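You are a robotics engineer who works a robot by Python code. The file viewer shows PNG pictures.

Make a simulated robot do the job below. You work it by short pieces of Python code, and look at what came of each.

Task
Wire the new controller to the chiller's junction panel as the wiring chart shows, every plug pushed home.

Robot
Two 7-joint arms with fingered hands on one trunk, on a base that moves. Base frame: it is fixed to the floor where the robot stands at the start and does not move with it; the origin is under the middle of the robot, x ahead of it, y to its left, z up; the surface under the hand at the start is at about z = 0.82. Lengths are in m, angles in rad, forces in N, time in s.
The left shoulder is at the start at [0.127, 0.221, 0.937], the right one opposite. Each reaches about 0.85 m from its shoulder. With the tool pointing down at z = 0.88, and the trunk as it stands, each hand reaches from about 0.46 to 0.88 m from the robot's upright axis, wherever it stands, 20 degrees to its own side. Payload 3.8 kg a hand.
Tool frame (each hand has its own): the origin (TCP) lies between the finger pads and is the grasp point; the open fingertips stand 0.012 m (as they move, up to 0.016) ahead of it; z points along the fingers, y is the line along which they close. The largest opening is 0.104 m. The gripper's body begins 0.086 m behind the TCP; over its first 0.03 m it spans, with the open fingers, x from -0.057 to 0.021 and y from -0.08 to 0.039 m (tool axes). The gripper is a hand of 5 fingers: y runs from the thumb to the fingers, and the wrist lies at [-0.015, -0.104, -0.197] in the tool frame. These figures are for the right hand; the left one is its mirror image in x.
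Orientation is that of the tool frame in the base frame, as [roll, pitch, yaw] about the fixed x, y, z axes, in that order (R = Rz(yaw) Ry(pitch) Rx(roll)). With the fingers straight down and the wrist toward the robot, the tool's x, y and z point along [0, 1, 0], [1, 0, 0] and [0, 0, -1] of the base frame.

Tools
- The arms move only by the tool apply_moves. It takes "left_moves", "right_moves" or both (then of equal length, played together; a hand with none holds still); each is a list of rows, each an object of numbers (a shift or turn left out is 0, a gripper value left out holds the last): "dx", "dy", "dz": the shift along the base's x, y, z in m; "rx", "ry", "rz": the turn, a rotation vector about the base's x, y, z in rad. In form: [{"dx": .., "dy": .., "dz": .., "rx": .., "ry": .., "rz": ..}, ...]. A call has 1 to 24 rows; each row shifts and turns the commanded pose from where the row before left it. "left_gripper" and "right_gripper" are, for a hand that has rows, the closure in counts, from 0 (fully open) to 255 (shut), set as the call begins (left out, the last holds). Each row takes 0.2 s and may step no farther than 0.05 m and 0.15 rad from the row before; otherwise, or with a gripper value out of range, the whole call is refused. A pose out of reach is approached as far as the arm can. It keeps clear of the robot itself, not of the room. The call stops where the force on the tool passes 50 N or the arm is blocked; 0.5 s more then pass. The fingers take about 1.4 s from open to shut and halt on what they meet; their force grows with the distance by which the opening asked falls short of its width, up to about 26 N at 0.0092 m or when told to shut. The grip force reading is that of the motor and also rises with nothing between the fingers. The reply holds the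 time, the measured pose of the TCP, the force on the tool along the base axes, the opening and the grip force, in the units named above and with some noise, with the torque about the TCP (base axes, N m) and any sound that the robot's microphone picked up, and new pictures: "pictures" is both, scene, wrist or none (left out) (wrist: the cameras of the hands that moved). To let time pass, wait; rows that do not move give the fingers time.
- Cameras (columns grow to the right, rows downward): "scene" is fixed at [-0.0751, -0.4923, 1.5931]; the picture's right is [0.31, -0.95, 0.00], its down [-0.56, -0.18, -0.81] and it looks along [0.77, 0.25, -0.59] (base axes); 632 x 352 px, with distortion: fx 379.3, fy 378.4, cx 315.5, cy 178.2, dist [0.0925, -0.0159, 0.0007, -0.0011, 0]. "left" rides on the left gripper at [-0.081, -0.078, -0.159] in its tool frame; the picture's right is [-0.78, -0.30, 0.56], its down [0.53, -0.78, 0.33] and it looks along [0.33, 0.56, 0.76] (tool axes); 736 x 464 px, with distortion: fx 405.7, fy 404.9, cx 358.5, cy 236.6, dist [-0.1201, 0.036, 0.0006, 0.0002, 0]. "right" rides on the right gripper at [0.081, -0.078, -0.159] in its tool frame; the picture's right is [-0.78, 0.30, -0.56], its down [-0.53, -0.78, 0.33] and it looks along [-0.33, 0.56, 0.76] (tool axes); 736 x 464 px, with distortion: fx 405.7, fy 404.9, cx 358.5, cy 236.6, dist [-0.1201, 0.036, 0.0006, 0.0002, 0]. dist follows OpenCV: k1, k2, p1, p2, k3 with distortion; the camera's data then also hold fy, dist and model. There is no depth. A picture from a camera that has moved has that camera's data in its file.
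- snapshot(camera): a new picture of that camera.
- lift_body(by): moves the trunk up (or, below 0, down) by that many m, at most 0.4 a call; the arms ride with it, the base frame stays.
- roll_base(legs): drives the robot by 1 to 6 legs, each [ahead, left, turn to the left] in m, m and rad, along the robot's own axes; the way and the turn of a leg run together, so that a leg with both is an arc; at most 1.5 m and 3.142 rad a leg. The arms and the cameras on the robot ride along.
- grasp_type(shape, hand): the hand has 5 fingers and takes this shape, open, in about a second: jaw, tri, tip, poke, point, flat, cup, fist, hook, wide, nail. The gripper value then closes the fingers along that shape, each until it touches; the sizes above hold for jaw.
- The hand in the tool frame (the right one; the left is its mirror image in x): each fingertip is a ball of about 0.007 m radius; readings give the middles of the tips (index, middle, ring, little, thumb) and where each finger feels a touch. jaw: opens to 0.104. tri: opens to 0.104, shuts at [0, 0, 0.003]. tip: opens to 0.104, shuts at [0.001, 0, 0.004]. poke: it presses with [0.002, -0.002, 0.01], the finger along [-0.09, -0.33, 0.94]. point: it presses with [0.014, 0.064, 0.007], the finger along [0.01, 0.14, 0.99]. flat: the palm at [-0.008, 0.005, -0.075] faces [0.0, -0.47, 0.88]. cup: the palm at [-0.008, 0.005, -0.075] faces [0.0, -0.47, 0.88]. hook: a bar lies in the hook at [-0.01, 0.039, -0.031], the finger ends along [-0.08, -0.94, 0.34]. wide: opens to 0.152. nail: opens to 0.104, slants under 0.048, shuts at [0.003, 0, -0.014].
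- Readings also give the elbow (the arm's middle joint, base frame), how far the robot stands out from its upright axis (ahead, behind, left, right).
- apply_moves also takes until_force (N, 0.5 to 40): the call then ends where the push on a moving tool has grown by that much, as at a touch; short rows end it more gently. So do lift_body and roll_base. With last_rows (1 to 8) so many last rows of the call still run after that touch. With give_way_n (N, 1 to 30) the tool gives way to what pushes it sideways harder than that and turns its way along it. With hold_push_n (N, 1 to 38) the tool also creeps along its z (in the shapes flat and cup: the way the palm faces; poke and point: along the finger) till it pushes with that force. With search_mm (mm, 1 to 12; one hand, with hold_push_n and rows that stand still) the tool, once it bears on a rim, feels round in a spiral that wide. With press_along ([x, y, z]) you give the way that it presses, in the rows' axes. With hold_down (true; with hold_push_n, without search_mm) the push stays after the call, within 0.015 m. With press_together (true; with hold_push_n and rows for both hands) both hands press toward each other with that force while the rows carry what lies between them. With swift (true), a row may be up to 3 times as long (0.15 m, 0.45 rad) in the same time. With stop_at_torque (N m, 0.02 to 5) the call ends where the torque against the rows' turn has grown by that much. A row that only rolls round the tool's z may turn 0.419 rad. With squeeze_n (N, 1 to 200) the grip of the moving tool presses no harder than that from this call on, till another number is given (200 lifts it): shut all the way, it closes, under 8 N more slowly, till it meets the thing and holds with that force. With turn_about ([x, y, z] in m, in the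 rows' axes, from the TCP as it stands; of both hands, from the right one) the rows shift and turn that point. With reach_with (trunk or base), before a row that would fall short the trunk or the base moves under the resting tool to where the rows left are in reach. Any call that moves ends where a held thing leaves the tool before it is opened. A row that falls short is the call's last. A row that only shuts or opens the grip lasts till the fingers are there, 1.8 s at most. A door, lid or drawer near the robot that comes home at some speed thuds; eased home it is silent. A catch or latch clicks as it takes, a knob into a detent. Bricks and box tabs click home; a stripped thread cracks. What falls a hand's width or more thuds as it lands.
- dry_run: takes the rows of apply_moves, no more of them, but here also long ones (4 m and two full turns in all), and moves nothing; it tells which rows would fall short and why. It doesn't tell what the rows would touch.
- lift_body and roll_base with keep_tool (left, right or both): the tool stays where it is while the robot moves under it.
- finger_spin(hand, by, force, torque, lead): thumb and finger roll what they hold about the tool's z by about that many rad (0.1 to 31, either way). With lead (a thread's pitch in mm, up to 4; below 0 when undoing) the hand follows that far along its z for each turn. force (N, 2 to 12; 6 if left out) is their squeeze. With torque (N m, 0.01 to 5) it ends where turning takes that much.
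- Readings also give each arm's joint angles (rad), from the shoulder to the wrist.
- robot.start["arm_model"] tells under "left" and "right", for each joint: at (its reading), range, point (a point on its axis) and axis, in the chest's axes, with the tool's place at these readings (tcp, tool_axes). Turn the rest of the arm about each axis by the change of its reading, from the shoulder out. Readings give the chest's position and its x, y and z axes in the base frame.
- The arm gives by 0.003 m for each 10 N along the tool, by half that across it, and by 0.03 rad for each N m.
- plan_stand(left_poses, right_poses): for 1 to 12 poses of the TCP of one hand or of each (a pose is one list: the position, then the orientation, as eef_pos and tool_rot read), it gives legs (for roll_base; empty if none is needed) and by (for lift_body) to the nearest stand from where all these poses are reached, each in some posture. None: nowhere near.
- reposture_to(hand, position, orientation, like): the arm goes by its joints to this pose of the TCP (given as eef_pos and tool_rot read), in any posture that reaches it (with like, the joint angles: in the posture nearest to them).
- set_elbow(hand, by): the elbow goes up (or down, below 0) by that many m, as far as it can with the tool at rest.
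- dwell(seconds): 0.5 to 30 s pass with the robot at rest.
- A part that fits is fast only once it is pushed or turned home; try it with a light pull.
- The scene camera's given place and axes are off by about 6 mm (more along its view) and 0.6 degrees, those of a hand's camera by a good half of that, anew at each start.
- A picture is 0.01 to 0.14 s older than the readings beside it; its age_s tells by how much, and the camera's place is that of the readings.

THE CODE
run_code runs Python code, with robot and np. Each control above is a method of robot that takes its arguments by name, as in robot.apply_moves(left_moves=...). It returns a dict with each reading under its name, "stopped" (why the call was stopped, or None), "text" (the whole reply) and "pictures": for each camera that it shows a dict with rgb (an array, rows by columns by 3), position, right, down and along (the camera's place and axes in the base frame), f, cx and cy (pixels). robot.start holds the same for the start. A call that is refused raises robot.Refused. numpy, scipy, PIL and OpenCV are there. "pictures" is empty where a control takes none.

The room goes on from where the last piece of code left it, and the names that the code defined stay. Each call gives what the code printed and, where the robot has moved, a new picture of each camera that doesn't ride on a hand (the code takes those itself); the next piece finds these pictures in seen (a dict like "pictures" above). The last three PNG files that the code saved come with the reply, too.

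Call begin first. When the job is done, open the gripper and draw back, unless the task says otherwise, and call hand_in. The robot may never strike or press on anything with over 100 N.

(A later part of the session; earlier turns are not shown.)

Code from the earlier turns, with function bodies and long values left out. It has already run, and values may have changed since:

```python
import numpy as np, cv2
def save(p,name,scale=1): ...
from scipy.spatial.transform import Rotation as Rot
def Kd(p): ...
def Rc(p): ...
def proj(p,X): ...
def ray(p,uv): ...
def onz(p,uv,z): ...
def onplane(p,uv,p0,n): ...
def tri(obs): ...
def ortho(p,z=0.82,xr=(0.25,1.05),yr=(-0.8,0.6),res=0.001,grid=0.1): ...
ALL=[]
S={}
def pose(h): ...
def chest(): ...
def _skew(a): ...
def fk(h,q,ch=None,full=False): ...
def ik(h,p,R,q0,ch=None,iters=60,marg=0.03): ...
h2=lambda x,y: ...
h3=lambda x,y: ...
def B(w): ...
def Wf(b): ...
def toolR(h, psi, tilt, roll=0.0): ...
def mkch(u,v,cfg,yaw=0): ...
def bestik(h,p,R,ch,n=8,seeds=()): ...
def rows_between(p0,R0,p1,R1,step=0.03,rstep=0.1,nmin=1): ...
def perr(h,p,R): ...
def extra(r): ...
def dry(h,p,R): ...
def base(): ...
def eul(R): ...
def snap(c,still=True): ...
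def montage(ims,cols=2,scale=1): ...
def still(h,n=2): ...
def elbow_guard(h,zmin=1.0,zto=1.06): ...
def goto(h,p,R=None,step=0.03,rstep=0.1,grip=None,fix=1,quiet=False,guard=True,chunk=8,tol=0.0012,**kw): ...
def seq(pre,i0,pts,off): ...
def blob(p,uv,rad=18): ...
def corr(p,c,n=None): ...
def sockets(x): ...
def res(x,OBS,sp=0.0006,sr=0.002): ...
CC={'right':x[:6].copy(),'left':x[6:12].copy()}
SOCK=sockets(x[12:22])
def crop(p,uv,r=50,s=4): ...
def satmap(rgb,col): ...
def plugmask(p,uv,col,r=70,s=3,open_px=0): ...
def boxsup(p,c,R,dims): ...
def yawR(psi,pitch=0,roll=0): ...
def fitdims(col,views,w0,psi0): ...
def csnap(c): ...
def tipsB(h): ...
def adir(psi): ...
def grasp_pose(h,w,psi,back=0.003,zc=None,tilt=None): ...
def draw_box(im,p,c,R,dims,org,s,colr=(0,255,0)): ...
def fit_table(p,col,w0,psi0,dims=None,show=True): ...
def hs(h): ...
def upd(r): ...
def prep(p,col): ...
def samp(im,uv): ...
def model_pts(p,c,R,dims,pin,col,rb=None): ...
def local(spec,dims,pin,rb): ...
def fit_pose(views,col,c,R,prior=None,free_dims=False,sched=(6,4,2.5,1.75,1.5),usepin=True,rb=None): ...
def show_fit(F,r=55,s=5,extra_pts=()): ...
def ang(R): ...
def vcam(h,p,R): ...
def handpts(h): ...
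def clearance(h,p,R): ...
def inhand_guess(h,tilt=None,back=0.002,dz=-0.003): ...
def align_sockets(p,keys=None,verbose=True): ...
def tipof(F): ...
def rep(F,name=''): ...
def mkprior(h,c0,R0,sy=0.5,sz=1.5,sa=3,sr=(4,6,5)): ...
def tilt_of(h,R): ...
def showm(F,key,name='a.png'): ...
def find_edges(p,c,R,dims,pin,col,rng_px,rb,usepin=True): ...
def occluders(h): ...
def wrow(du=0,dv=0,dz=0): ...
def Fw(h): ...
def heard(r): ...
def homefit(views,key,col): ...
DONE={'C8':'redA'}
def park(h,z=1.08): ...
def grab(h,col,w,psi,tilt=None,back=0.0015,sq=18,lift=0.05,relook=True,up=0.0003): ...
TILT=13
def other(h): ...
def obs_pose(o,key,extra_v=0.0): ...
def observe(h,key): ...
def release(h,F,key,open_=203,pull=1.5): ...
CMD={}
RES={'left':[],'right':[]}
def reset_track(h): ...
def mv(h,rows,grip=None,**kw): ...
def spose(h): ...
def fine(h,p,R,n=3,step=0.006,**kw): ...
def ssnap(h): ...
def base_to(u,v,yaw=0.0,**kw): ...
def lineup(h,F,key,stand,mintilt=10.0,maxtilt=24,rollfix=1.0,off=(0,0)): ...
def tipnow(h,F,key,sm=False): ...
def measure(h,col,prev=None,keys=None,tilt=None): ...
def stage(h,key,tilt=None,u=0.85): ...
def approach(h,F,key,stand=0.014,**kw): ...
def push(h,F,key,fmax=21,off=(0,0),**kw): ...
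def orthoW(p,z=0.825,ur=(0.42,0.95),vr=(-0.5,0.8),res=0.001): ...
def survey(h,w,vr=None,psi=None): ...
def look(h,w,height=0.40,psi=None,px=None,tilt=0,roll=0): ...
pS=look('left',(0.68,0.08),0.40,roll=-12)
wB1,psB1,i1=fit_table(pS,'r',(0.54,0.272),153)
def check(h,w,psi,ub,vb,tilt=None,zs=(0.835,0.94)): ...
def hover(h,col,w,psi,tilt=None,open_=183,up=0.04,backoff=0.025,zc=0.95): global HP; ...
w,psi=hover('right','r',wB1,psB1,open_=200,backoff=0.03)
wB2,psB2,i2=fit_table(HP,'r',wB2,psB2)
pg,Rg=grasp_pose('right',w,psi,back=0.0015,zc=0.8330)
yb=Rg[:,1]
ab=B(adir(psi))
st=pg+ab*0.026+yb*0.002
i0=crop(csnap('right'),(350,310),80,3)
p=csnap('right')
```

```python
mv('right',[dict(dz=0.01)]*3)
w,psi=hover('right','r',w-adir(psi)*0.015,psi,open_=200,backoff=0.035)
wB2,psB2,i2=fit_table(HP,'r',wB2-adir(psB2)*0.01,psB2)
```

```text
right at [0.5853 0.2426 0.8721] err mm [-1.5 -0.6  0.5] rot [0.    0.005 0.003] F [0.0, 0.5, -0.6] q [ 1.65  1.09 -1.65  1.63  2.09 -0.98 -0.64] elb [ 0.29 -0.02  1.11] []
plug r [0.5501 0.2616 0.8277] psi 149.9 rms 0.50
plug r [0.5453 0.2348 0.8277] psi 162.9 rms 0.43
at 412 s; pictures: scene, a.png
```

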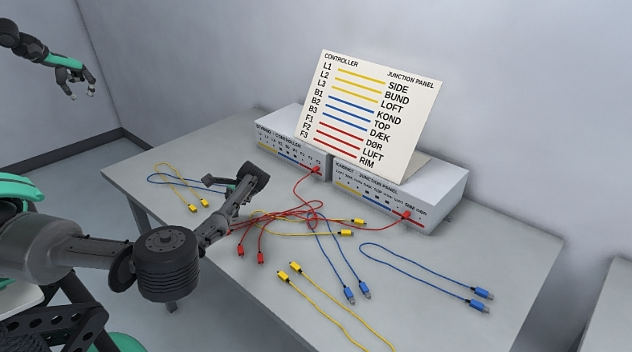

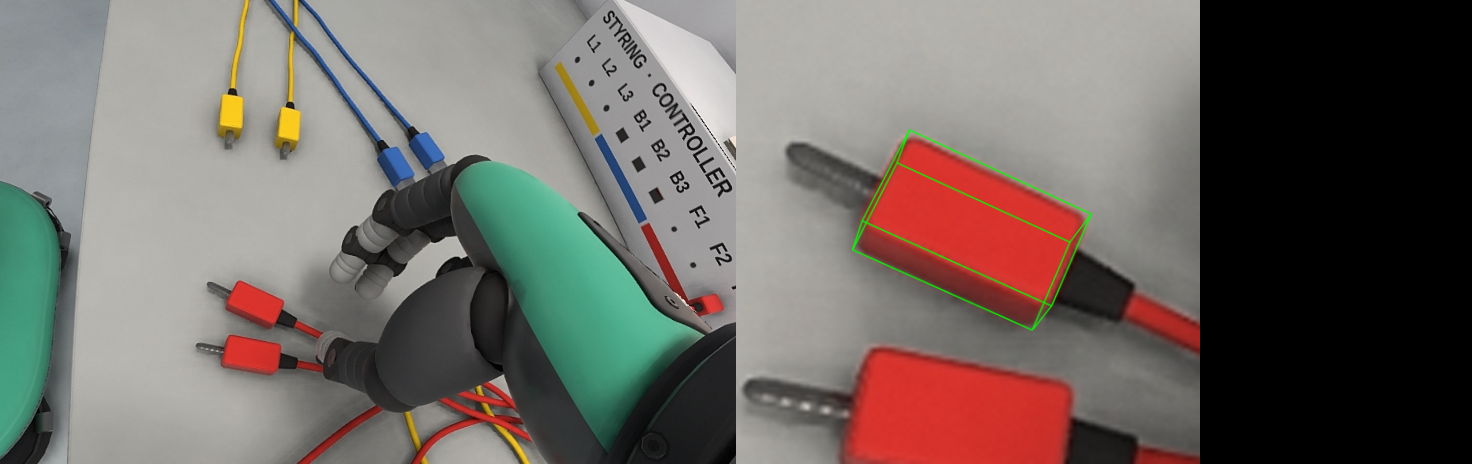

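```python
mv('right',[{}],135); still('right'); ft=np.array(S['right_fingertips']); print(ft)
pg,Rg=grasp_pose('right',w,psi,back=0.0,zc=0.8325); yb=Rg[:,1]; ab=B(adir(psi)); ty=ft[4][1]
def thumb_at(a,y): return pg+ab*a+yb*(y-ty)
goto('right',thumb_at(0.023,-0.0165)+[0,0,0.025],Rg,quiet=True,fix=0); goto('right',thumb_at(0.023,-0.0165),Rg,step=0.006,fix=0,guard=False,until_force=3); hs('right')
goto('right',thumb_at(0.014,-0.023),Rg,step=0.003,fix=0,guard=False,until_force=3,quiet=True)
goto('right',thumb_at(0.004,-0.034),Rg,step=0.003,fix=0,guard=False,until_force=3,quiet=True); hs('right')
mv('right',[dict(dz=0.01)]*3)
w,psi=hover('right','r',w,psi,open_=190,backoff=0.03)
wB2,psB2,i2=fit_table(HP,'r',wB2+np.array([0,-0.015,0]),psB2+15)
```

```text
[[ 0.0085  0.0311  0.004 ]
 [-0.0082  0.0322  0.0047]
 [-0.0255 -0.0073 -0.0545]
 [-0.0362 -0.0084 -0.0618]
 [ 0.0003 -0.0317  0.0031]]
right at [0.538  0.2866 0.8368] err mm [ 0.5 -0.7 -0.7] rot [ 0.002  0.004 -0.005] F [-0.1, 0.3, 0.1] q [ 1.58  1.12 -1.68  1.84  1.95 -0.83 -0.5 ] elb [ 0.28 -0.02  1.1 ] []
gap 0.0488 Fg 0.1 tips [0.0085 0.0311 0.004 ] [-0.0003 -0.0331  0.0028] touch None F [-0.2  0.2  0.1] tcp [0.538  0.2866 0.8368]
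gap 0.0487 Fg 0.0 tips [0.0085 0.0311 0.004 ] [ 0.0003 -0.0331  0.0029] touch None F [-0.6  0.7  0.9] tcp [0.547  0.2606 0.8365]
right at [0.5793 0.2479 0.8742] err mm [-0.9 -2.8 -1.6] rot [-0.003 -0.006  0.002] F [1.1, 0.5, 0.0] q [ 1.62  1.09 -1.61  1.64  2.07 -1.   -0.62] elb [ 0.29 -0.02  1.11] []
plug r [0.5505 0.2601 0.8277] psi 149.5 rms 0.48
plug r [0.5477 0.2221 0.8277] psi 171.2 rms 0.40
at 421 s; pictures: scene, a.png
```

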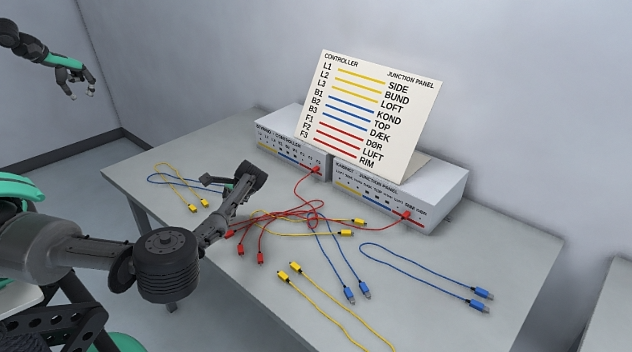

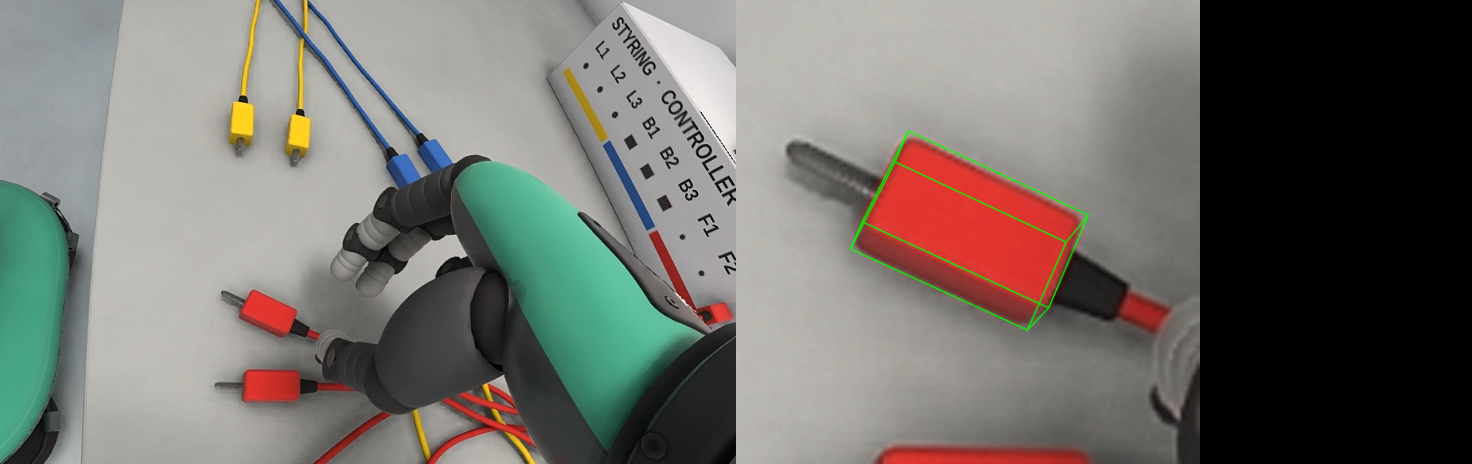

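```python
def grab(h,col,w,psi,tilt=None,back=0.0015,sq=18,lift=0.05,relook=True,up=0.0003,yoff=0.0,open_=None,zmax=0.8320):
    pg,Rg=grasp_pose(h,w,psi,back=back,zc=0.8300,tilt=tilt); pg=pg+Rg[:,1]*yoff
    goto(h,pg+[0,0,0.02],Rg,quiet=True,fix=0,grip=open_)
    r=goto(h,pg+[0,0,0.007],Rg,step=0.007,quiet=True,fix=0,guard=False,until_force=5)
    if r['stopped']: hs(h); return False
    if relook:
        still(h); pic=csnap(h); pic['occ']=occluders(h)
        c0=B(w); R0=yawR(np.radians(psi))
        G=fit_pose([pic],col,c0,R0,mkprior(h,c0,R0,3,0.2,3,(0.5,0.5,4)),sched=(6,4,2.5,2),usepin=False)
        w2=Wf(G['c']); d=w2-w; print('relook',(d*1e3).round(1),'psi',ang(G['R'])[2],G['n'],G['inl'])
        if np.linalg.norm(d[:2])<0.005 and G['inl']>22: w=np.array([w2[0],w2[1],w[2]])
        pg,Rg=grasp_pose(h,w,psi,back=back,zc=0.8300,tilt=tilt); pg=pg+Rg[:,1]*yoff
    dp,dr=perr(h,pg,Rg)
    r=mv(h,[dict(dx=dp[0],dy=dp[1],dz=-0.002),dict(dz=-0.002)]+[dict(dz=-0.001)]*9,until_force=2.0)
    print('touchdown',bool(r['stopped']),'tips z',tipsB(h)[[0,1,4],2],S.get(h+'_touch'))
    i0=crop(csnap(h),(330 if h=='right' else 390,300),60,4)
    if tipsB(h)[[0,1,4],2].min()>zmax: print('too high'); save(i0,'a.png'); return False
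    yb=Rg[:,1]*(-yoff)
    mv(h,[dict(dz=up,dx=yb[0],dy=yb[1])])
    r=mv(h,[{}],255,squeeze_n=sq); still(h,2)
    r=mv(h,[dict(dz=0.005)]*2+[dict(dz=(lift-0.01)/3)]*3+[{}]*2); hs(h); print(r['stopped'] or '',heard(r))
    save(montage([i0,crop(csnap(h),(330 if h=='right' else 390,300),60,4)]),'a.png')
    return True
grab('right','r',w,psi,yoff=0.002,open_=196)
```

```text
relook [-0.1 -0.4 -0. ] psi 149.8 46 34
touchdown True tips z [0.8335 0.8296 0.8325] [None, [-0.0136, 0.0172, 0.0104], None, None, None]
gap 0.0096 Fg 12.4 tips [0.0085 0.0126 0.0041] [-0.0002 -0.013   0.0033] touch [[0.0089, 0.0076, 0.0045], [-0.0085, 0.0067, 0.0036], None, None, [-0.0008, -0.0072, 0.003]] F [-0.3 -0.1  0.2] tcp [0.5519 0.2585 0.885 ]
at 429 s; pictures: scene, a.png
```

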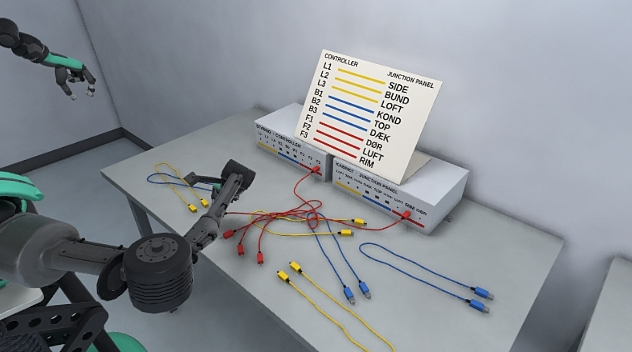

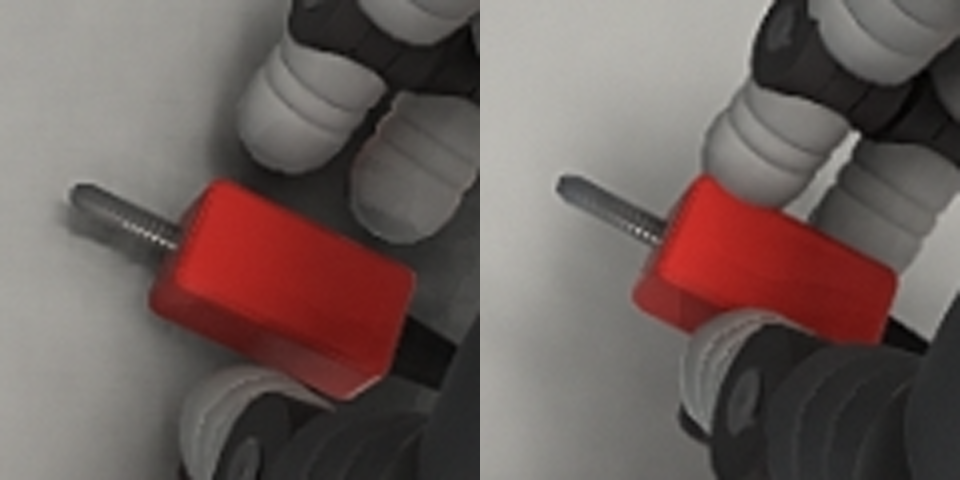

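```python
def putdown(h,open_=190):
    z=pose(h)[0][2]
    if z>0.845: goto(h,pose(h)[0]*[1,1,0]+[0,0,0.842],quiet=True,fix=0,step=0.012)
    r=mv(h,[dict(dz=-0.0015)]*9,until_force=2.0); mv(h,[{}],open_); still(h); mv(h,[dict(dz=0.01)]*3)
mv('right',[wrow(0,0.006,0)]*2)
putdown('right')
TILT=11
w,psi=hover('right','r',w+[0,0.012,0],psi,open_=185,backoff=0.03)
grab('right','r',w,psi,up=-0.0005)
```

```text
right at [0.5794 0.2546 0.8725] err mm [-0.8  0.9  0.1] rot [-0.006 -0.01  -0.001] F [-0.1, 0.5, 1.0] q [ 1.59  1.08 -1.59  1.67  2.01 -0.97 -0.59] elb [ 0.29 -0.01  1.11] []
plug r [0.5501 0.2709 0.8277] psi 146.4 rms 0.52
relook [ 2.  -1.2 -0. ] psi 146.8 53 42
touchdown True tips z [0.8311 0.8274 0.8296] [None, [-0.0129, 0.0193, 0.0118], None, None, None]
gap 0.0124 Fg 12.4 tips [0.0092 0.0128 0.0036] [-0.0004 -0.012   0.0019] touch [[0.0091, 0.0084, 0.0029], [-0.0088, 0.0078, 0.0036], None, None, [-0.0002, -0.0068, 0.0032]] F [-0.1 -0.7 -0.3] tcp [0.554  0.2689 0.8817]
at 446 s; pictures: scene, a.png
```

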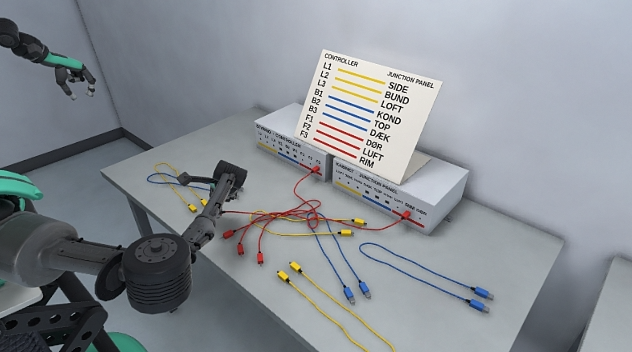

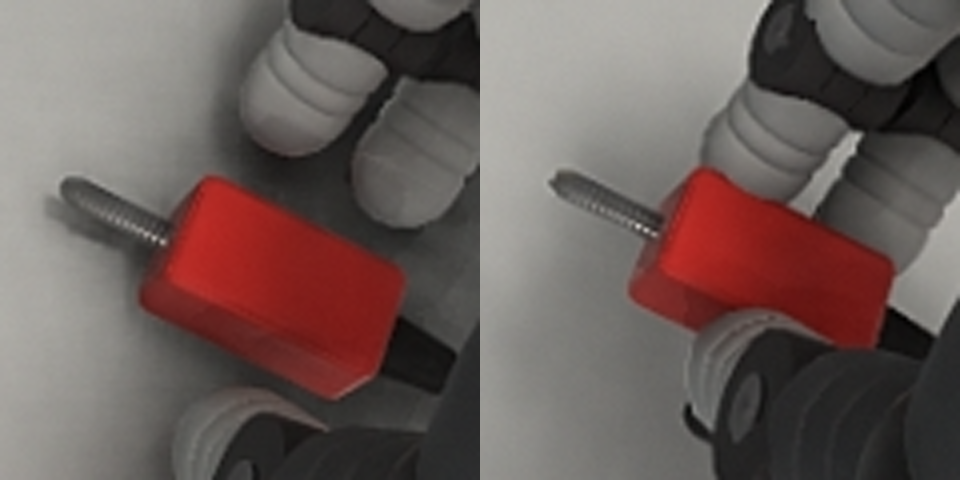

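```python
upd(robot.dwell(seconds=1.0)); hs('right')
r=mv('right',[{}]*4,255,squeeze_n=18); hs('right'); print(extra(r),[k for k in r if k not in S])
r=mv('right',[{}]*4,255,squeeze_n=22); hs('right'); print(r['text'])
```

```text
gap 0.0124 Fg 12.4 tips [0.0092 0.0128 0.0036] [-0.0004 -0.012   0.0019] touch [[0.0086, 0.0077, 0.0036], [-0.008, 0.0078, 0.0035], None, None, [-0.0006, -0.0072, 0.0035]] F [0.1 0.1 0. ] tcp [0.5542 0.2691 0.8814]
gap 0.0124 Fg 12.5 tips [0.0092 0.0128 0.0036] [-0.0004 -0.012   0.0019] touch [[0.0086, 0.0083, 0.0034], [-0.0086, 0.008, 0.0025], None, None, [0.0003, -0.007, 0.0026]] F [ 0.2 -0.1 -0.2] tcp [0.5542 0.2691 0.8814]
[] ['text', 'pictures']
gap 0.0125 Fg 15.0 tips [0.0086 0.0118 0.0035] [-0.0006 -0.0123  0.0031] touch [[0.009, 0.0064, 0.0026], [-0.0099, 0.0084, 0.0029], None, None, [-0.0006, -0.0068, 0.0035]] F [ 0.2 -0.1 -0.3] tcp [0.5542 0.2691 0.8814]
clock: 448.4
left_eef_pos: [0.783, 0.5714, 1.081]
left_tool_rot: [-3.141, 0.002, 1.173]
left_contact_force: [1.3, 0.1, -0.3]
left_mean force: [0.05, 0.23, 0.02]
left_torque: [0.02, 0.0, 0.03]
left_finger_gap: 0.0278
left_finger_force: 0.0
left_shape: tri
left_fingertips: [[-0.0095, 0.0215, 0.0038], [0.0086, 0.0209, 0.0044], [0.0249, -0.0068, -0.0555], [0.0352, -0.0087, -0.0622], [-0.0002, -0.0224, 0.0027]]
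left_joint angles: [2.503, 1.717, -1.822, 2.168, 1.478, -1.484, 0.471]
left_elbow: [0.4993, 0.8379, 1.1197]
right_eef_pos: [0.6151, 0.0341, 0.8814]
right_tool_rot: [-3.14, -0.19, 2.159]
right_contact_force: [0.3, -0.3, 0.0]
right_mean force: [0.14, -0.15, -0.32]
right_torque: [0.01, 0.01, 0.0]
right_finger_gap: 0.0125
right_finger_force: 15.0
right_shape: tri
right_fingertips: [[0.0086, 0.0118, 0.0035], [-0.0094, 0.0121, 0.0031], [-0.0254, -0.0051, -0.0656], [-0.0378, -0.0051, -0.071], [-0.0006, -0.0123, 0.0031]]
right_touch: [[0.009, 0.0064, 0.0026], [-0.0099, 0.0084, 0.0029], -, -, [-0.0006, -0.0068, 0.0035]]
right_joint angles: [1.595, 1.157, -1.592, 1.841, 1.911, -0.908, -0.422]
right_elbow: [0.2329, -0.1247, 1.116]
right joints allow a turn about the tool's z of: [3.142, -2.618]
trunk travel left (down, up): [-0.214, 0.242]
robot x, y, heading: [0.2477, 0.3872, -0.41]
stands out: [0.557, 0.351, 0.579, 0.544]
chest position: [0.2611, 0.3829, 1.1406]
chest axes: [[0.9047, -0.3971, -0.1543], [0.4019, 0.9157, 0.0], [0.1413, -0.062, 0.988]]
at 448 s; pictures: scene
```

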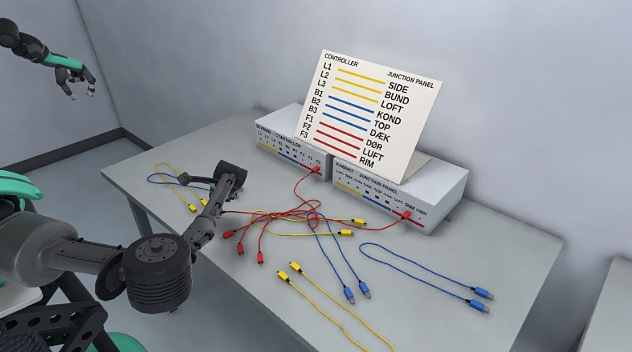

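```python
r=mv('right',[{}]*3,255,squeeze_n=26); hs('right')
goto('right',B([0.58,0.30,0.92]),toolR('right',110,TILT),step=0.02,rstep=0.08,fix=0,quiet=True)
base_to(0.21,0.53); hs('right')
goto('right',B([0.76,0.33,0.92]),toolR('right',45,TILT),step=0.02,rstep=0.08,fix=0,quiet=True); hs('right')
stage('right','C7')
F=measure('right','r'); showm(F,'C7'); save(montage(F['views']),'b.png')
```

```text
gap 0.0124 Fg 18.2 tips [0.0084 0.0123 0.0031] [-0.0009 -0.012   0.0019] touch [[0.0081, 0.0077, 0.0027], [-0.0096, 0.0083, 0.0035], None, None, [-0.0009, -0.0071, 0.0029]] F [ 0.1  0.4 -0.2] tcp [0.5542 0.2691 0.8814]
base [ 0.205  0.527 -0.014] None []
gap 0.0124 Fg 17.7 tips [0.0084 0.0123 0.0031] [-0.0009 -0.012   0.0019] touch [[0.008, 0.0075, 0.0032], [-0.0086, 0.0078, 0.0037], None, None, [-0.0015, -0.0071, 0.0026]] F [-0.8  0.1  0.4] tcp [0.7089 0.3737 0.9214]
gap 0.0122 Fg 17.9 tips [0.0091 0.0119 0.0038] [-0.0001 -0.0124  0.0023] touch [[0.0084, 0.0087, 0.0029], [-0.0083, 0.0085, 0.0028], None, None, [-0.0001, -0.0069, 0.0035]] F [-0.   0.1 -0.9] tcp [0.7623 0.3314 0.9209]
left at [0.8814 0.4983 0.9898] err mm [ 0.8 -1.5  2. ] rot [ 0.002 -0.001  0.001] F [0.1, 0.6, 0.3] q [ 1.41  0.48 -1.2   1.09  2.44 -0.69 -1.32] elb [0.53 0.85 1.06] []
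gap 0.0112 Fg 18.7 tips [0.0083 0.0115 0.0028] [-0.0001 -0.0123  0.0032] touch [[0.0077, 0.0083, 0.0023], [-0.009, 0.0073, 0.0022], None, None, [0.0006, -0.0085, 0.003]] F [0.4 0.1 0. ] tcp [0.8512 0.2499 0.8759]
  q [ 1.62  0.54 -1.58  1.21  0.88 -1.74  2.27] elbow [0.5221 0.1795 1.1002]
align ['C1', 'C2', 'C3', 'C4', 'C5', 'C6', 'C7', 'J0', 'J1'] before [-0.37  0.69] shift [ 0.85 -1.2  -0.28] [ 2.  -0.8  1.1] rms 0.27
 c [0.8525 0.2465 0.8714] rpy [ 2.4  2.8 -3. ] tip [0.8803 0.245  0.87  ] n 98 87 med 0.36 sd [0.1  0.13 0.23 1.31 0.75 0.53]
  in tool [1.1 2.2 5.4] tilt 11.1 nres 5
at 468 s; pictures: scene, a.png, b.png
```

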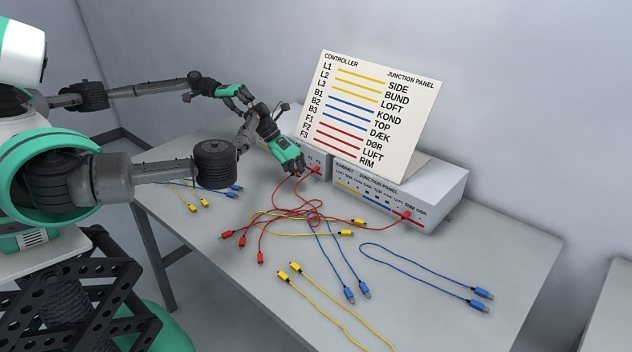

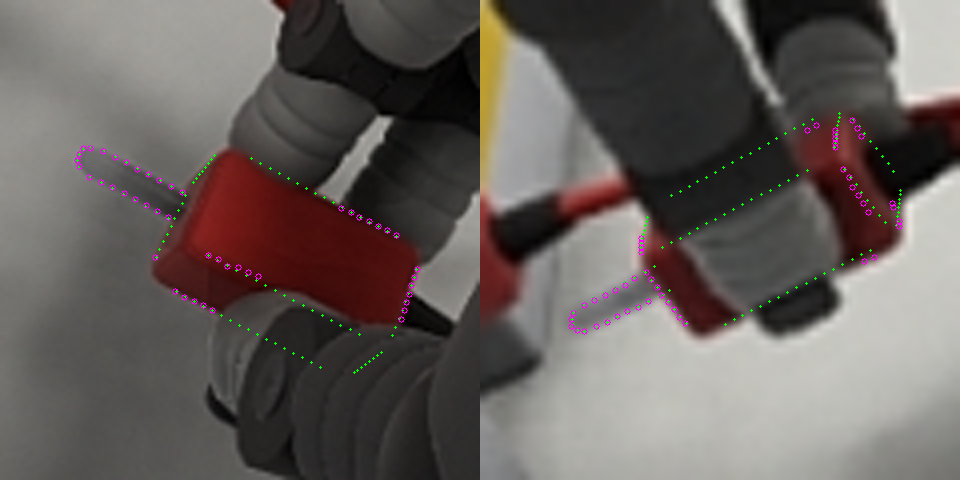

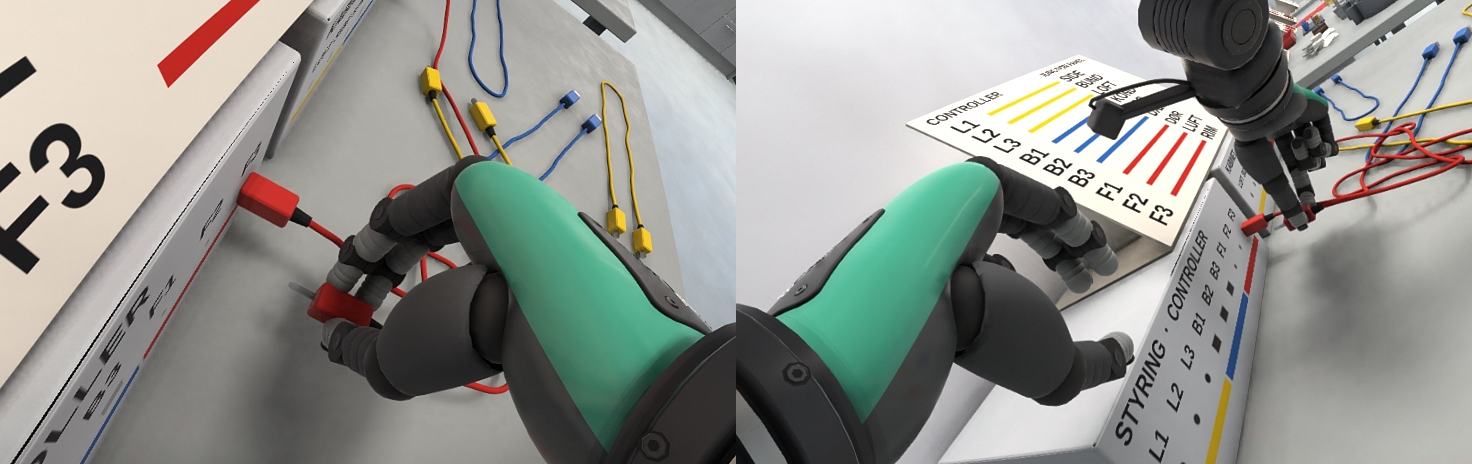

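```python
MOUNT={}
for h in('left','right'):
    L=[p for p in ALL if p['cam']==h and 'R' in p]
    t=np.array([p['R'].T@(p['position']-p['tcp']) for p in L]); Rs=Rot.from_matrix([p['R'].T@Rc(p) for p in L]); Rm=Rs.mean()
    dr=(Rs*Rm.inv()).as_rotvec()
    print(h,len(L),t.mean(0),np.median(t,0),t.std(0)*1e3,dr.std(0)*1e3)
    MOUNT[h]=(np.median(t,0),Rm.as_matrix())
    print(np.round((t[-25:]-np.median(t,0))*1e3,1).T)
print(np.array(RES['right'])*1e3)
```

```text
left 19 [-0.0815 -0.0785 -0.1591] [-0.0813 -0.0785 -0.1589] [0.89   0.7004 0.9687] [1.429  1.3264 1.163 ]
[[-0.3  0.4  0.1  0.7  1.1  0.6 -0.9  0.  -0.3 -0.3  0.4 -2.2  0.1 -0.9 -0.8 -1.   0.4  1.7 -1.2]
 [-1.6 -0.2  0.1 -0.3  0.3 -0.1  0.6  0.2 -0.1  0.   0.7  0.5  0.8  1.1  1.1 -0.  -1.3 -0.  -0.9]
 [-1.1  0.7  0.  -0.9  0.8  1.   1.3 -0.   0.5  0.6 -0.3  0.2  0.3 -1.7 -1.7  0.1 -0.5 -1.2 -2.1]]
right 60 [ 0.0806 -0.0786 -0.1578] [ 0.0803 -0.0787 -0.1582] [0.9176 0.7832 1.0175] [1.3118 1.1496 1.0092]
[[ 0.9  1.   0.4  1.2  1.8  0.3 -1.   0.5  1.  -0.4  1.2  2.7  1.7  0.4 -0.1  1.6 -0.2 -0.3  1.1  0.9  2.3 -0.   1.4  0.6  1.3]
 [ 0.  -0.4  0.8  1.2 -0.1  0.8  0.5  0.2 -0.3 -0.6  1.9  1.4 -0.5  0.2  0.2 -0.8 -0.5 -0.9 -0.1 -0.3  1.4 -0.5 -0.5  0.1  2.3]
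 [ 2.  -0.5  0.3 -0.4 -0.   0.7  1.4  0.9  0.7 -0.2 -1.2 -1.6  2.4 -0.2 -0.8 -0.1  0.8  1.4  1.3  0.1  0.8  0.4 -0.9  0.9 -0.3]]
[[ 0.      0.      0.      0.      0.      0.    ]
 [-0.6641 -0.2328 -0.775   0.4214  0.6332  0.9281]
 [ 0.8717  0.3343 -0.05    1.2267  2.1897  1.856 ]
 [ 0.4076 -0.2985 -0.625  -7.4083 -3.1656  4.5927]
 [ 1.7434  0.9686 -1.1    -6.9897 -2.5281  5.5191]]
at 468 s; pictures: none, as the robot has not moved
```

```python
for h,s in(('left',-1),('right',1)): MOUNT[h]=(np.array([s*0.0808,-0.0784,-0.1586]),MOUNT[h][1])
def setcam(p,h,pt,Rt):
    q=dict(p); q['position']=pt+Rt@MOUNT[h][0]; q['right'],q['down'],q['along']=(Rt@MOUNT[h][1]).T; return corr(q,CC[h])
def pic_tool(p,h):
    Rt=Rc(p)@MOUNT[h][1].T; return p['position']-Rt@MOUNT[h][0],Rt
def csnap(c,rel=False):
    p=snap(c)
    if c=='scene': return p
    p0,R0=pose(c)
    if rel: return setcam(p,c,p0,R0)
    p1,R1=pic_tool(p,c)
    if np.linalg.norm(p1-p0)>0.005: return corr(p,CC[c])
    return setcam(p,c,(p0+p1)/2,Rot.from_matrix([R0,R1]).mean().as_matrix())
def spose(h):
    p,R=CMD[h]; A=np.array(RES[h][-6:]); wt=0.7**np.arange(len(A))[::-1]; m=(A*wt[:,None]).sum(0)/wt.sum()
    return p+m[:3],Rot.from_rotvec(A[-2:,3:].mean(0) if len(A)>1 and np.linalg.norm(A[-1,3:]-A[-2,3:])<0.004 else A[-1,3:]).as_matrix()@R
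def ssnap(h):
    p=snap(h); p1,R1=pic_tool(p,h); pc,Rc_=CMD[h]
    e=np.r_[p1-pc,Rot.from_matrix(R1@Rc_.T).as_rotvec()]
    if np.linalg.norm(e[:3]-RES[h][-1][:3])<0.005: RES[h].append(e)
    return setcam(p,h,*spose(h))
def grab(h,col,w,psi,tilt=None,back=0.0015,sq=18,lift=0.05,relook=True,up=-0.0002,yoff=0.0,open_=None,zmax=0.8320):
    pg,Rg=grasp_pose(h,w,psi,back=back,zc=0.8300,tilt=tilt); pg=pg+Rg[:,1]*yoff
    goto(h,pg+[0,0,0.02],Rg,quiet=True,fix=0,grip=open_)
    r=goto(h,pg+[0,0,0.007],Rg,step=0.007,quiet=True,fix=0,guard=False,until_force=5)
    if r['stopped']: hs(h); return False
    still(h)
    if relook:
        pic=csnap(h,rel=True); pic['occ']=occluders(h)
        c0=B(w); R0=yawR(np.radians(psi))
        G=fit_pose([pic],col,c0,R0,mkprior(h,c0,R0,3,0.2,3,(0.5,0.5,4)),sched=(6,4,2.5,2),usepin=False)
        w2=Wf(G['c']); d=w2-w; print('relook',(d*1e3).round(1),'psi',ang(G['R'])[2],G['n'],G['inl'])
        if np.linalg.norm(d[:2])<0.005 and G['inl']>22: w=np.array([w2[0],w2[1],w[2]])
        pg,Rg=grasp_pose(h,w,psi,back=back,zc=0.8300,tilt=tilt); pg=pg+Rg[:,1]*yoff
    dp,dr=perr(h,pg,Rg)
    r=mv(h,[dict(dx=dp[0],dy=dp[1],dz=-0.002),dict(dz=-0.002)]+[dict(dz=-0.001)]*9,until_force=2.0)
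    print('touchdown',bool(r['stopped']),'tips z',tipsB(h)[[0,1,4],2],S.get(h+'_touch'))
    i0=crop(csnap(h),(330 if h=='right' else 390,300),60,4)
    if tipsB(h)[[0,1,4],2].min()>zmax: print('too high'); save(i0,'a.png'); return False
    yb=Rg[:,1]*(-yoff)
    mv(h,[dict(dz=up,dx=yb[0],dy=yb[1])])
    r=mv(h,[{}],255,squeeze_n=sq); still(h,2)
    r=mv(h,[dict(dz=0.005)]*2+[dict(dz=(lift-0.01)/3)]*3+[{}]*2); print(r['stopped'] or '',heard(r))
    fg=S[h+'_finger_force']
    if 5<fg<sq-2: mv(h,[{}]*3,255,squeeze_n=float(min(30,sq*sq/fg)))
    hs(h)
    save(montage([i0,crop(csnap(h),(330 if h=='right' else 390,300),60,4)]),'a.png')
    return True
F=measure('right','r',F)
F=approach('right',F,'C7')
```

```text
align ['C1', 'C2', 'C3', 'C4', 'C5', 'C6', 'C7', 'J0', 'J1'] before [0.3  0.23] shift [ 0.11 -0.54 -0.08] [ 1.3 -0.4  0. ] rms 0.27
 c [0.8526 0.2487 0.8715] rpy [ 2.9  1.3 -2.4] tip [0.8804 0.2475 0.8709] n 105 93 med 0.61 sd [0.11 0.13 0.19 1.21 0.72 0.54]
  in tool [ 0.6 -0.2  5. ] tilt 11.2 nres 6
align ['C1', 'C2', 'C3', 'C4', 'C5', 'C6', 'C7', 'J0'] before [ 0.15 -0.01] shift [-0.03 -0.18 -0.28] [ 0.3  0.1 -0.4] rms 2.66
 c [0.8789 0.2483 0.8711] rpy [-1.1 -1.1  2.4] tip [0.9067 0.2495 0.8716] n 94 76 med 0.80 sd [0.11 0.15 0.25 1.31 1.08 0.67]
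  in tool [ 0.8 -0.6  4.5] tilt 12.3 nres 11
  tip-socket mm [-14.3   1.1   0.7]
at 471 s; pictures: scene, a.png
```

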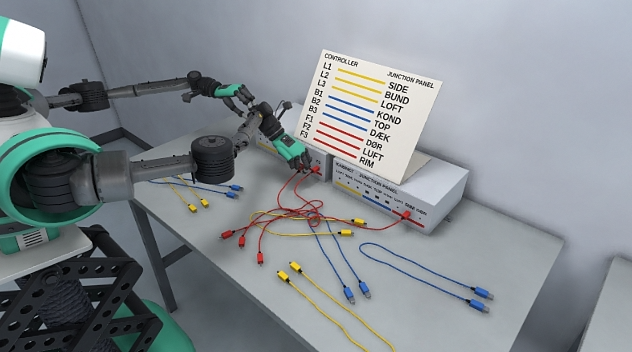

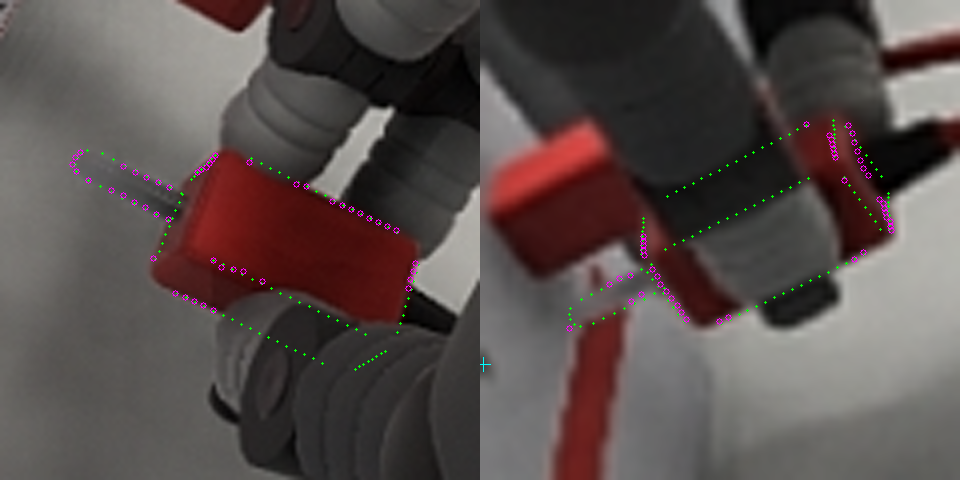

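```python
def blend(F1,F2,w=0.5):
    F=dict(F2); F['ct']=F1['ct']*(1-w)+F2['ct']*w; F['Rt']=Rot.from_matrix([F1['Rt'],F2['Rt']]).mean([1-w,w]).as_matrix(); return F
st=push('right',F,'C7',off=(0.0005,0.0003)); print(st)
if st=='home': G=release('right',F,'C7'); DONE['C7']='redB'
```

```text
cmd 1 [1.6 0.9 0.6] [-0.5 -0.2  0.1]  
  cmd 3 [3.7 0.4 0. ] [-1.6 -0.3 -0.3]  
  cmd 5 [4.2 0.4 2.3] [-2.3 -0.1 -0.4]  
  cmd 7 [4.7 0.3 2.2] [-6.  -0.1  0.5]  
  cmd 9 [ 5.7 -0.2  1.2] [-7.1  0.7  2.5]  
  cmd 11 [ 7.  -0.5  2.5] [-7.7  0.3  1.2]  
  cmd 13 [7.9 0.3 0.6] [-10.8   0.1   1.7]  
  cmd 15 [10.  -0.3  2.3] [-14.7   0.    1.4]  
  cmd 17 [10.2 -0.7  2.7] [-17.8   0.    1.2]  
  cmd 19 [13.7 -1.4  2.7] [-15.7   0.5   1.5]  
  cmd 21 [14.8  0.3  3.2] [-17.9  -0.4   2.1]  
  cmd 23 [17.4  0.1  2. ] [-19.1  -0.5   1.3]  
  cmd 25 [17.8 -1.   2.7] [-22.    0.4   1.2]  
nosnap
at 488 s; pictures: scene
```

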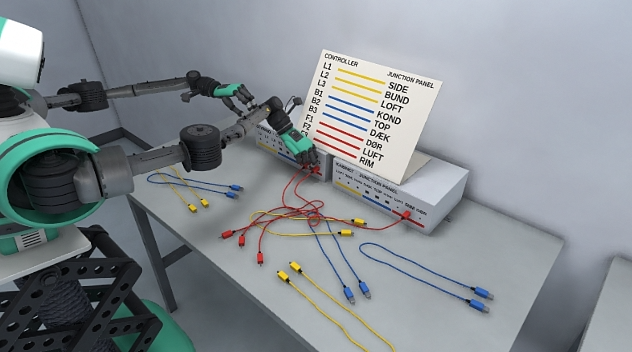

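```python
hs('right'); a=csnap('right'); b=align_sockets(csnap('left'),['C1','C2','C3','C4','C5','C6'])
save(montage([crop(a,(330,300),80,4),crop(b,proj(b,SOCK['C7'])[0]+[10,-10],40,8)]),'a.png'); save(b,'b.png',2); print(S['right_torque'],tilt_of('right',pose('right')[1]))
```

```text
gap 0.0107 Fg 26.1 tips [0.007  0.0114 0.0039] [-0.0083 -0.0122  0.0012] touch [[0.0071, 0.0072, 0.0035], [-0.009, 0.0094, 0.003], None, None, [-0.0081, -0.0072, 0.0006]] F [-22.    0.4   1.2] tcp [0.9094 0.2473 0.8779]
align ['C1', 'C2', 'C3', 'C4', 'C5', 'C6'] before [ 0.23 -0.11] shift [ 0.17 -0.61 -0.15] [ 0.6 -0.2 -0.2] rms 0.48
[-0.06, 0.02, -0.19] 10.82577096948464
at 488 s; pictures: a.png, b.png
```

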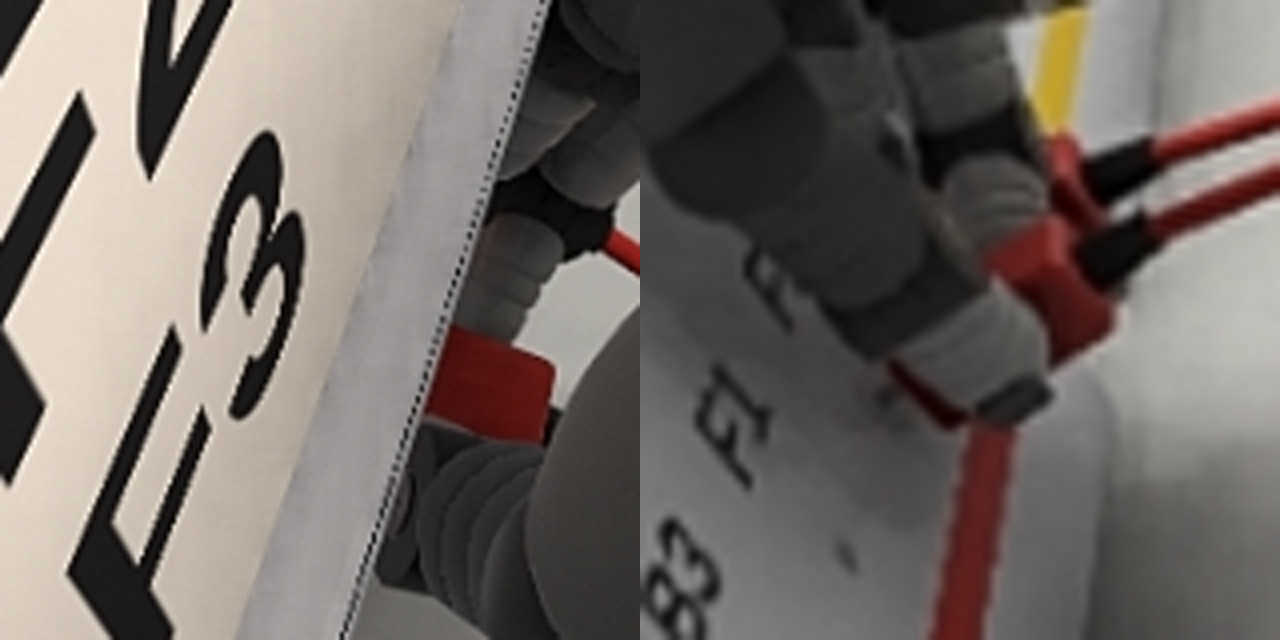

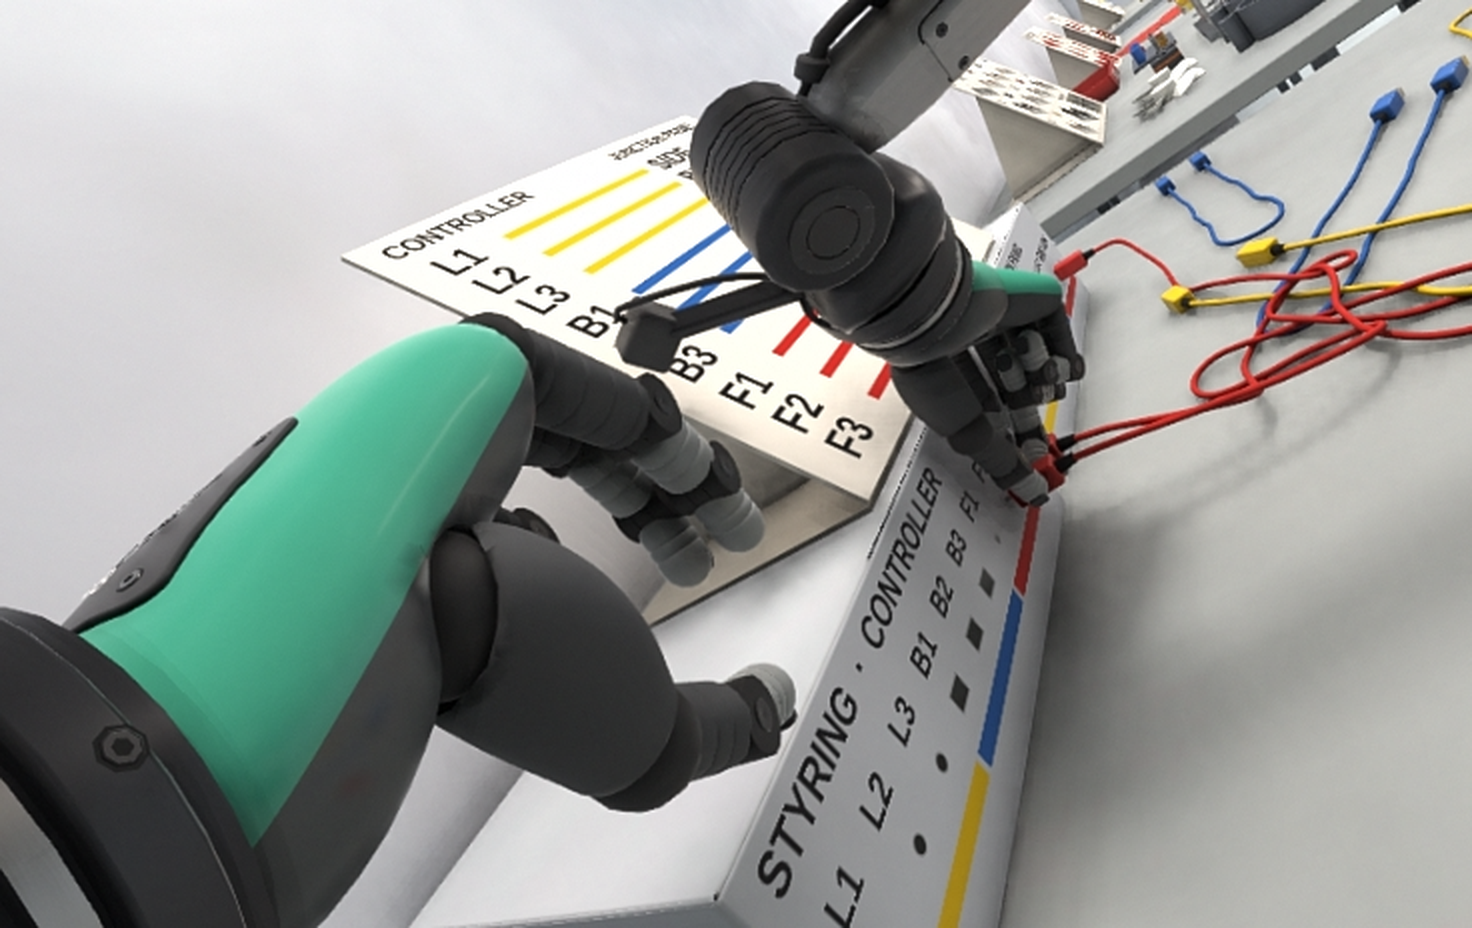

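```python
def ease(h,lim=-1.0):
    for i in range(12):
        f=Fw(h)[0]
        if f>lim: break
        r=mv(h,[wrow(-0.0015 if f<-4 else -0.001)]*(2 if f<-8 else 1)+[{}]*3)
    print('  eased',Fw(h).round(1),heard(r))
ease('right'); hs('right')
mv('right',[{}],205); still('right'); hs('right')
r=mv('right',[wrow(-0.002,0,0.007)]*4+[wrow(-0.008,0,0.002)]*3,until_force=5); still('right')
a=csnap('right'); b=align_sockets(csnap('left'),['C1','C2','C3','C4','C5','C6'])
G=homefit([a,b],'C7','r'); showm(G,'C7')
```

```text
eased [-0.8 -1.1  2.2] 
gap 0.0098 Fg 25.8 tips [0.0065 0.0122 0.0037] [-0.0071 -0.012   0.0018] touch [[0.0075, 0.0079, 0.0021], [-0.0089, 0.0075, 0.0024], None, None, [-0.0061, -0.0068, 0.0023]] F [-0.8 -1.1  2.2] tcp [0.9078 0.2478 0.8781]
gap 0.022 Fg 0.1 tips [0.0064 0.0169 0.0034] [-0.007  -0.017   0.0015] touch [None, [-0.01, 0.0311, 0.0024], None, None, None] F [0.3 2.9 3. ] tcp [0.9077 0.2493 0.8791]
align ['C1', 'C2', 'C3', 'C4', 'C5', 'C6'] before [-0.31 -1.87] shift [-0.23 -0.57  0.94] [-0.9  0.  -0.7] rms 0.16
C7 c [0.9021 0.2484 0.8706] rpy [ 2.2  1.7 -1.4] tip [0.9299 0.2477 0.8697] n 141 126 med 0.46 sd [0.07 0.08 0.16 0.78 0.69 0.56]
  offset from home mm [-5.12  0.07 -0.27]
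at 496 s; pictures: scene, a.png
```

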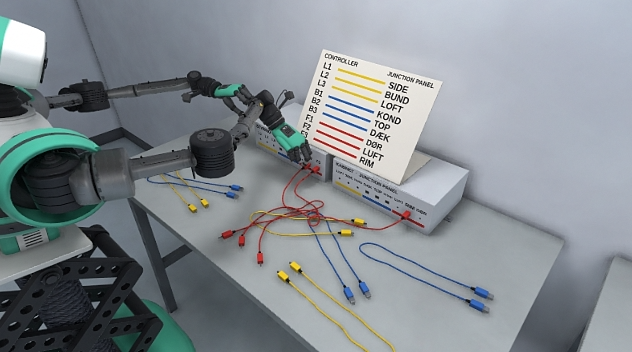

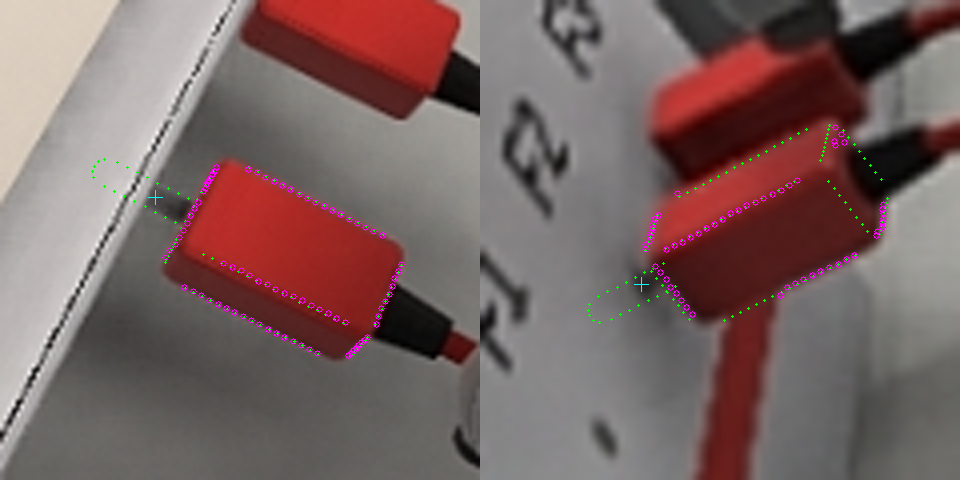

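```python
hs('right'); print(S['right_fingertips'])
goto('right',B([0.84,0.2484,0.93]),quiet=True,fix=0)
upd(robot.grasp_type(shape='tri',hand='right')); print(S['right_fingertips'])
for g in (200,206,212):
    mv('right',[{}],g); still('right'); print(g,S['right_finger_gap'],S['right_fingertips'])
```

```text
gap 0.022 Fg 0.1 tips [0.0086 0.0172 0.0035] [ 0.0002 -0.018   0.0035] touch None F [-0.2  0.2  0. ] tcp [0.8734 0.2478 0.9094]
[[0.0086, 0.0172, 0.0035], [-0.0097, 0.017, 0.004], [-0.0244, -0.008, -0.0543], [-0.0372, -0.0081, -0.0613], [0.0002, -0.018, 0.0035]]
[[0.0092, 0.0494, 0.0037], [-0.0092, 0.051, 0.0032], [-0.0244, -0.008, -0.0543], [-0.0372, -0.0081, -0.0613], [0.0002, -0.0516, 0.0027]]
200 0.0218 [[0.0097, 0.0185, 0.0038], [-0.0089, 0.0179, 0.0041], [-0.0258, -0.0069, -0.0564], [-0.0365, -0.0082, -0.0622], [-0.0004, -0.0189, 0.003]]
206 0.0211 [[0.009, 0.0173, 0.0042], [-0.0089, 0.0179, 0.0041], [-0.0258, -0.0069, -0.0564], [-0.0365, -0.0082, -0.0622], [-0.0001, -0.0182, 0.0026]]
212 0.0181 [[0.0085, 0.0159, 0.0036], [-0.0088, 0.016, 0.0036], [-0.0244, -0.0069, -0.0552], [-0.0375, -0.0079, -0.0616], [-0.0001, -0.0168, 0.0025]]
at 503 s; pictures: scene
```

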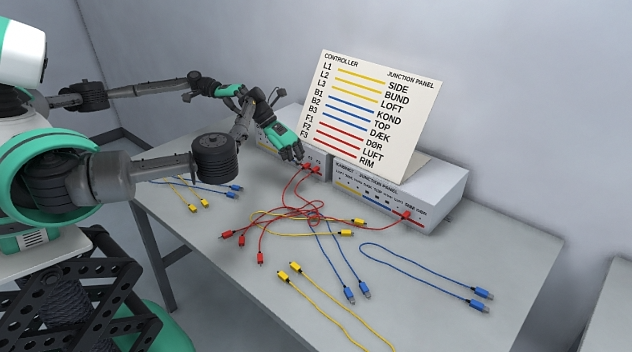

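```python
goto('right',B([0.78,0.28,0.95]),toolR('right',75,0),quiet=True,fix=0)
mv('right',[{}],226); still('right'); print(S['right_fingertips'])
b=csnap('left'); p,R=pose('right'); print(R.T@(b['position']-p))
def planeview(pic,p,R,x,yr=(-0.06,0.06),zr=(-0.06,0.02),res=0.000125):
    ys=np.arange(yr[0],yr[1],res); zs=np.arange(zr[0],zr[1],res); ZZ,YY=np.meshgrid(zs,ys,indexing='ij')
    uv=proj(pic,p+np.c_[np.full(ZZ.size,x),YY.ravel(),ZZ.ravel()]@R.T).astype(np.float32).reshape(len(zs),len(ys),2)
    im=cv2.remap(pic['rgb'],uv[...,0],uv[...,1],cv2.INTER_CUBIC)
    for y in np.arange(-0.05,0.06,0.01): c=int((y-yr[0])/res); im[::4,c]=(0,200,0); cv2.putText(im,'%d'%round(y*1e3),(c+2,12),0,0.45,(0,200,0),1)
    for z in np.arange(-0.05,0.02,0.01): c=int((z-zr[0])/res); im[c,::4]=(0,200,0); cv2.putText(im,'%d'%round(z*1e3),(2,c-2),0,0.45,(0,200,0),1)
    return im
save(planeview(b,p,R,0.004),'a.png'); save(b,'b.png',2)
```

```text
[[0.0076, 0.0129, 0.0044], [-0.0093, 0.0132, 0.003], [-0.0255, -0.0069, -0.0553], [-0.0359, -0.008, -0.0617], [-0.0002, -0.0139, 0.003]]
[ 0.3256 -0.1242 -0.0965]
Traceback (most recent call last):
  File "code62", line 12, in <module>
    save(planeview(b,p,R,0.004),'a.png'); save(b,'b.png',2)
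         ~~~~~~~~~^^^^^^^^^^^^^
  File "code62", line 10, in planeview
    for z in np.arange(-0.05,0.02,0.01): c=int((z-zr[0])/res); im[c,::4]=(0,200,0); cv2.putText(im,'%d'%round(z*1e3),(2,c-2),0,0.45,(0,200,0),1)
                                                               ~~^^^^^^^
IndexError: index 640 is out of bounds for axis 0 with size 640
at 509 s; pictures: scene
```

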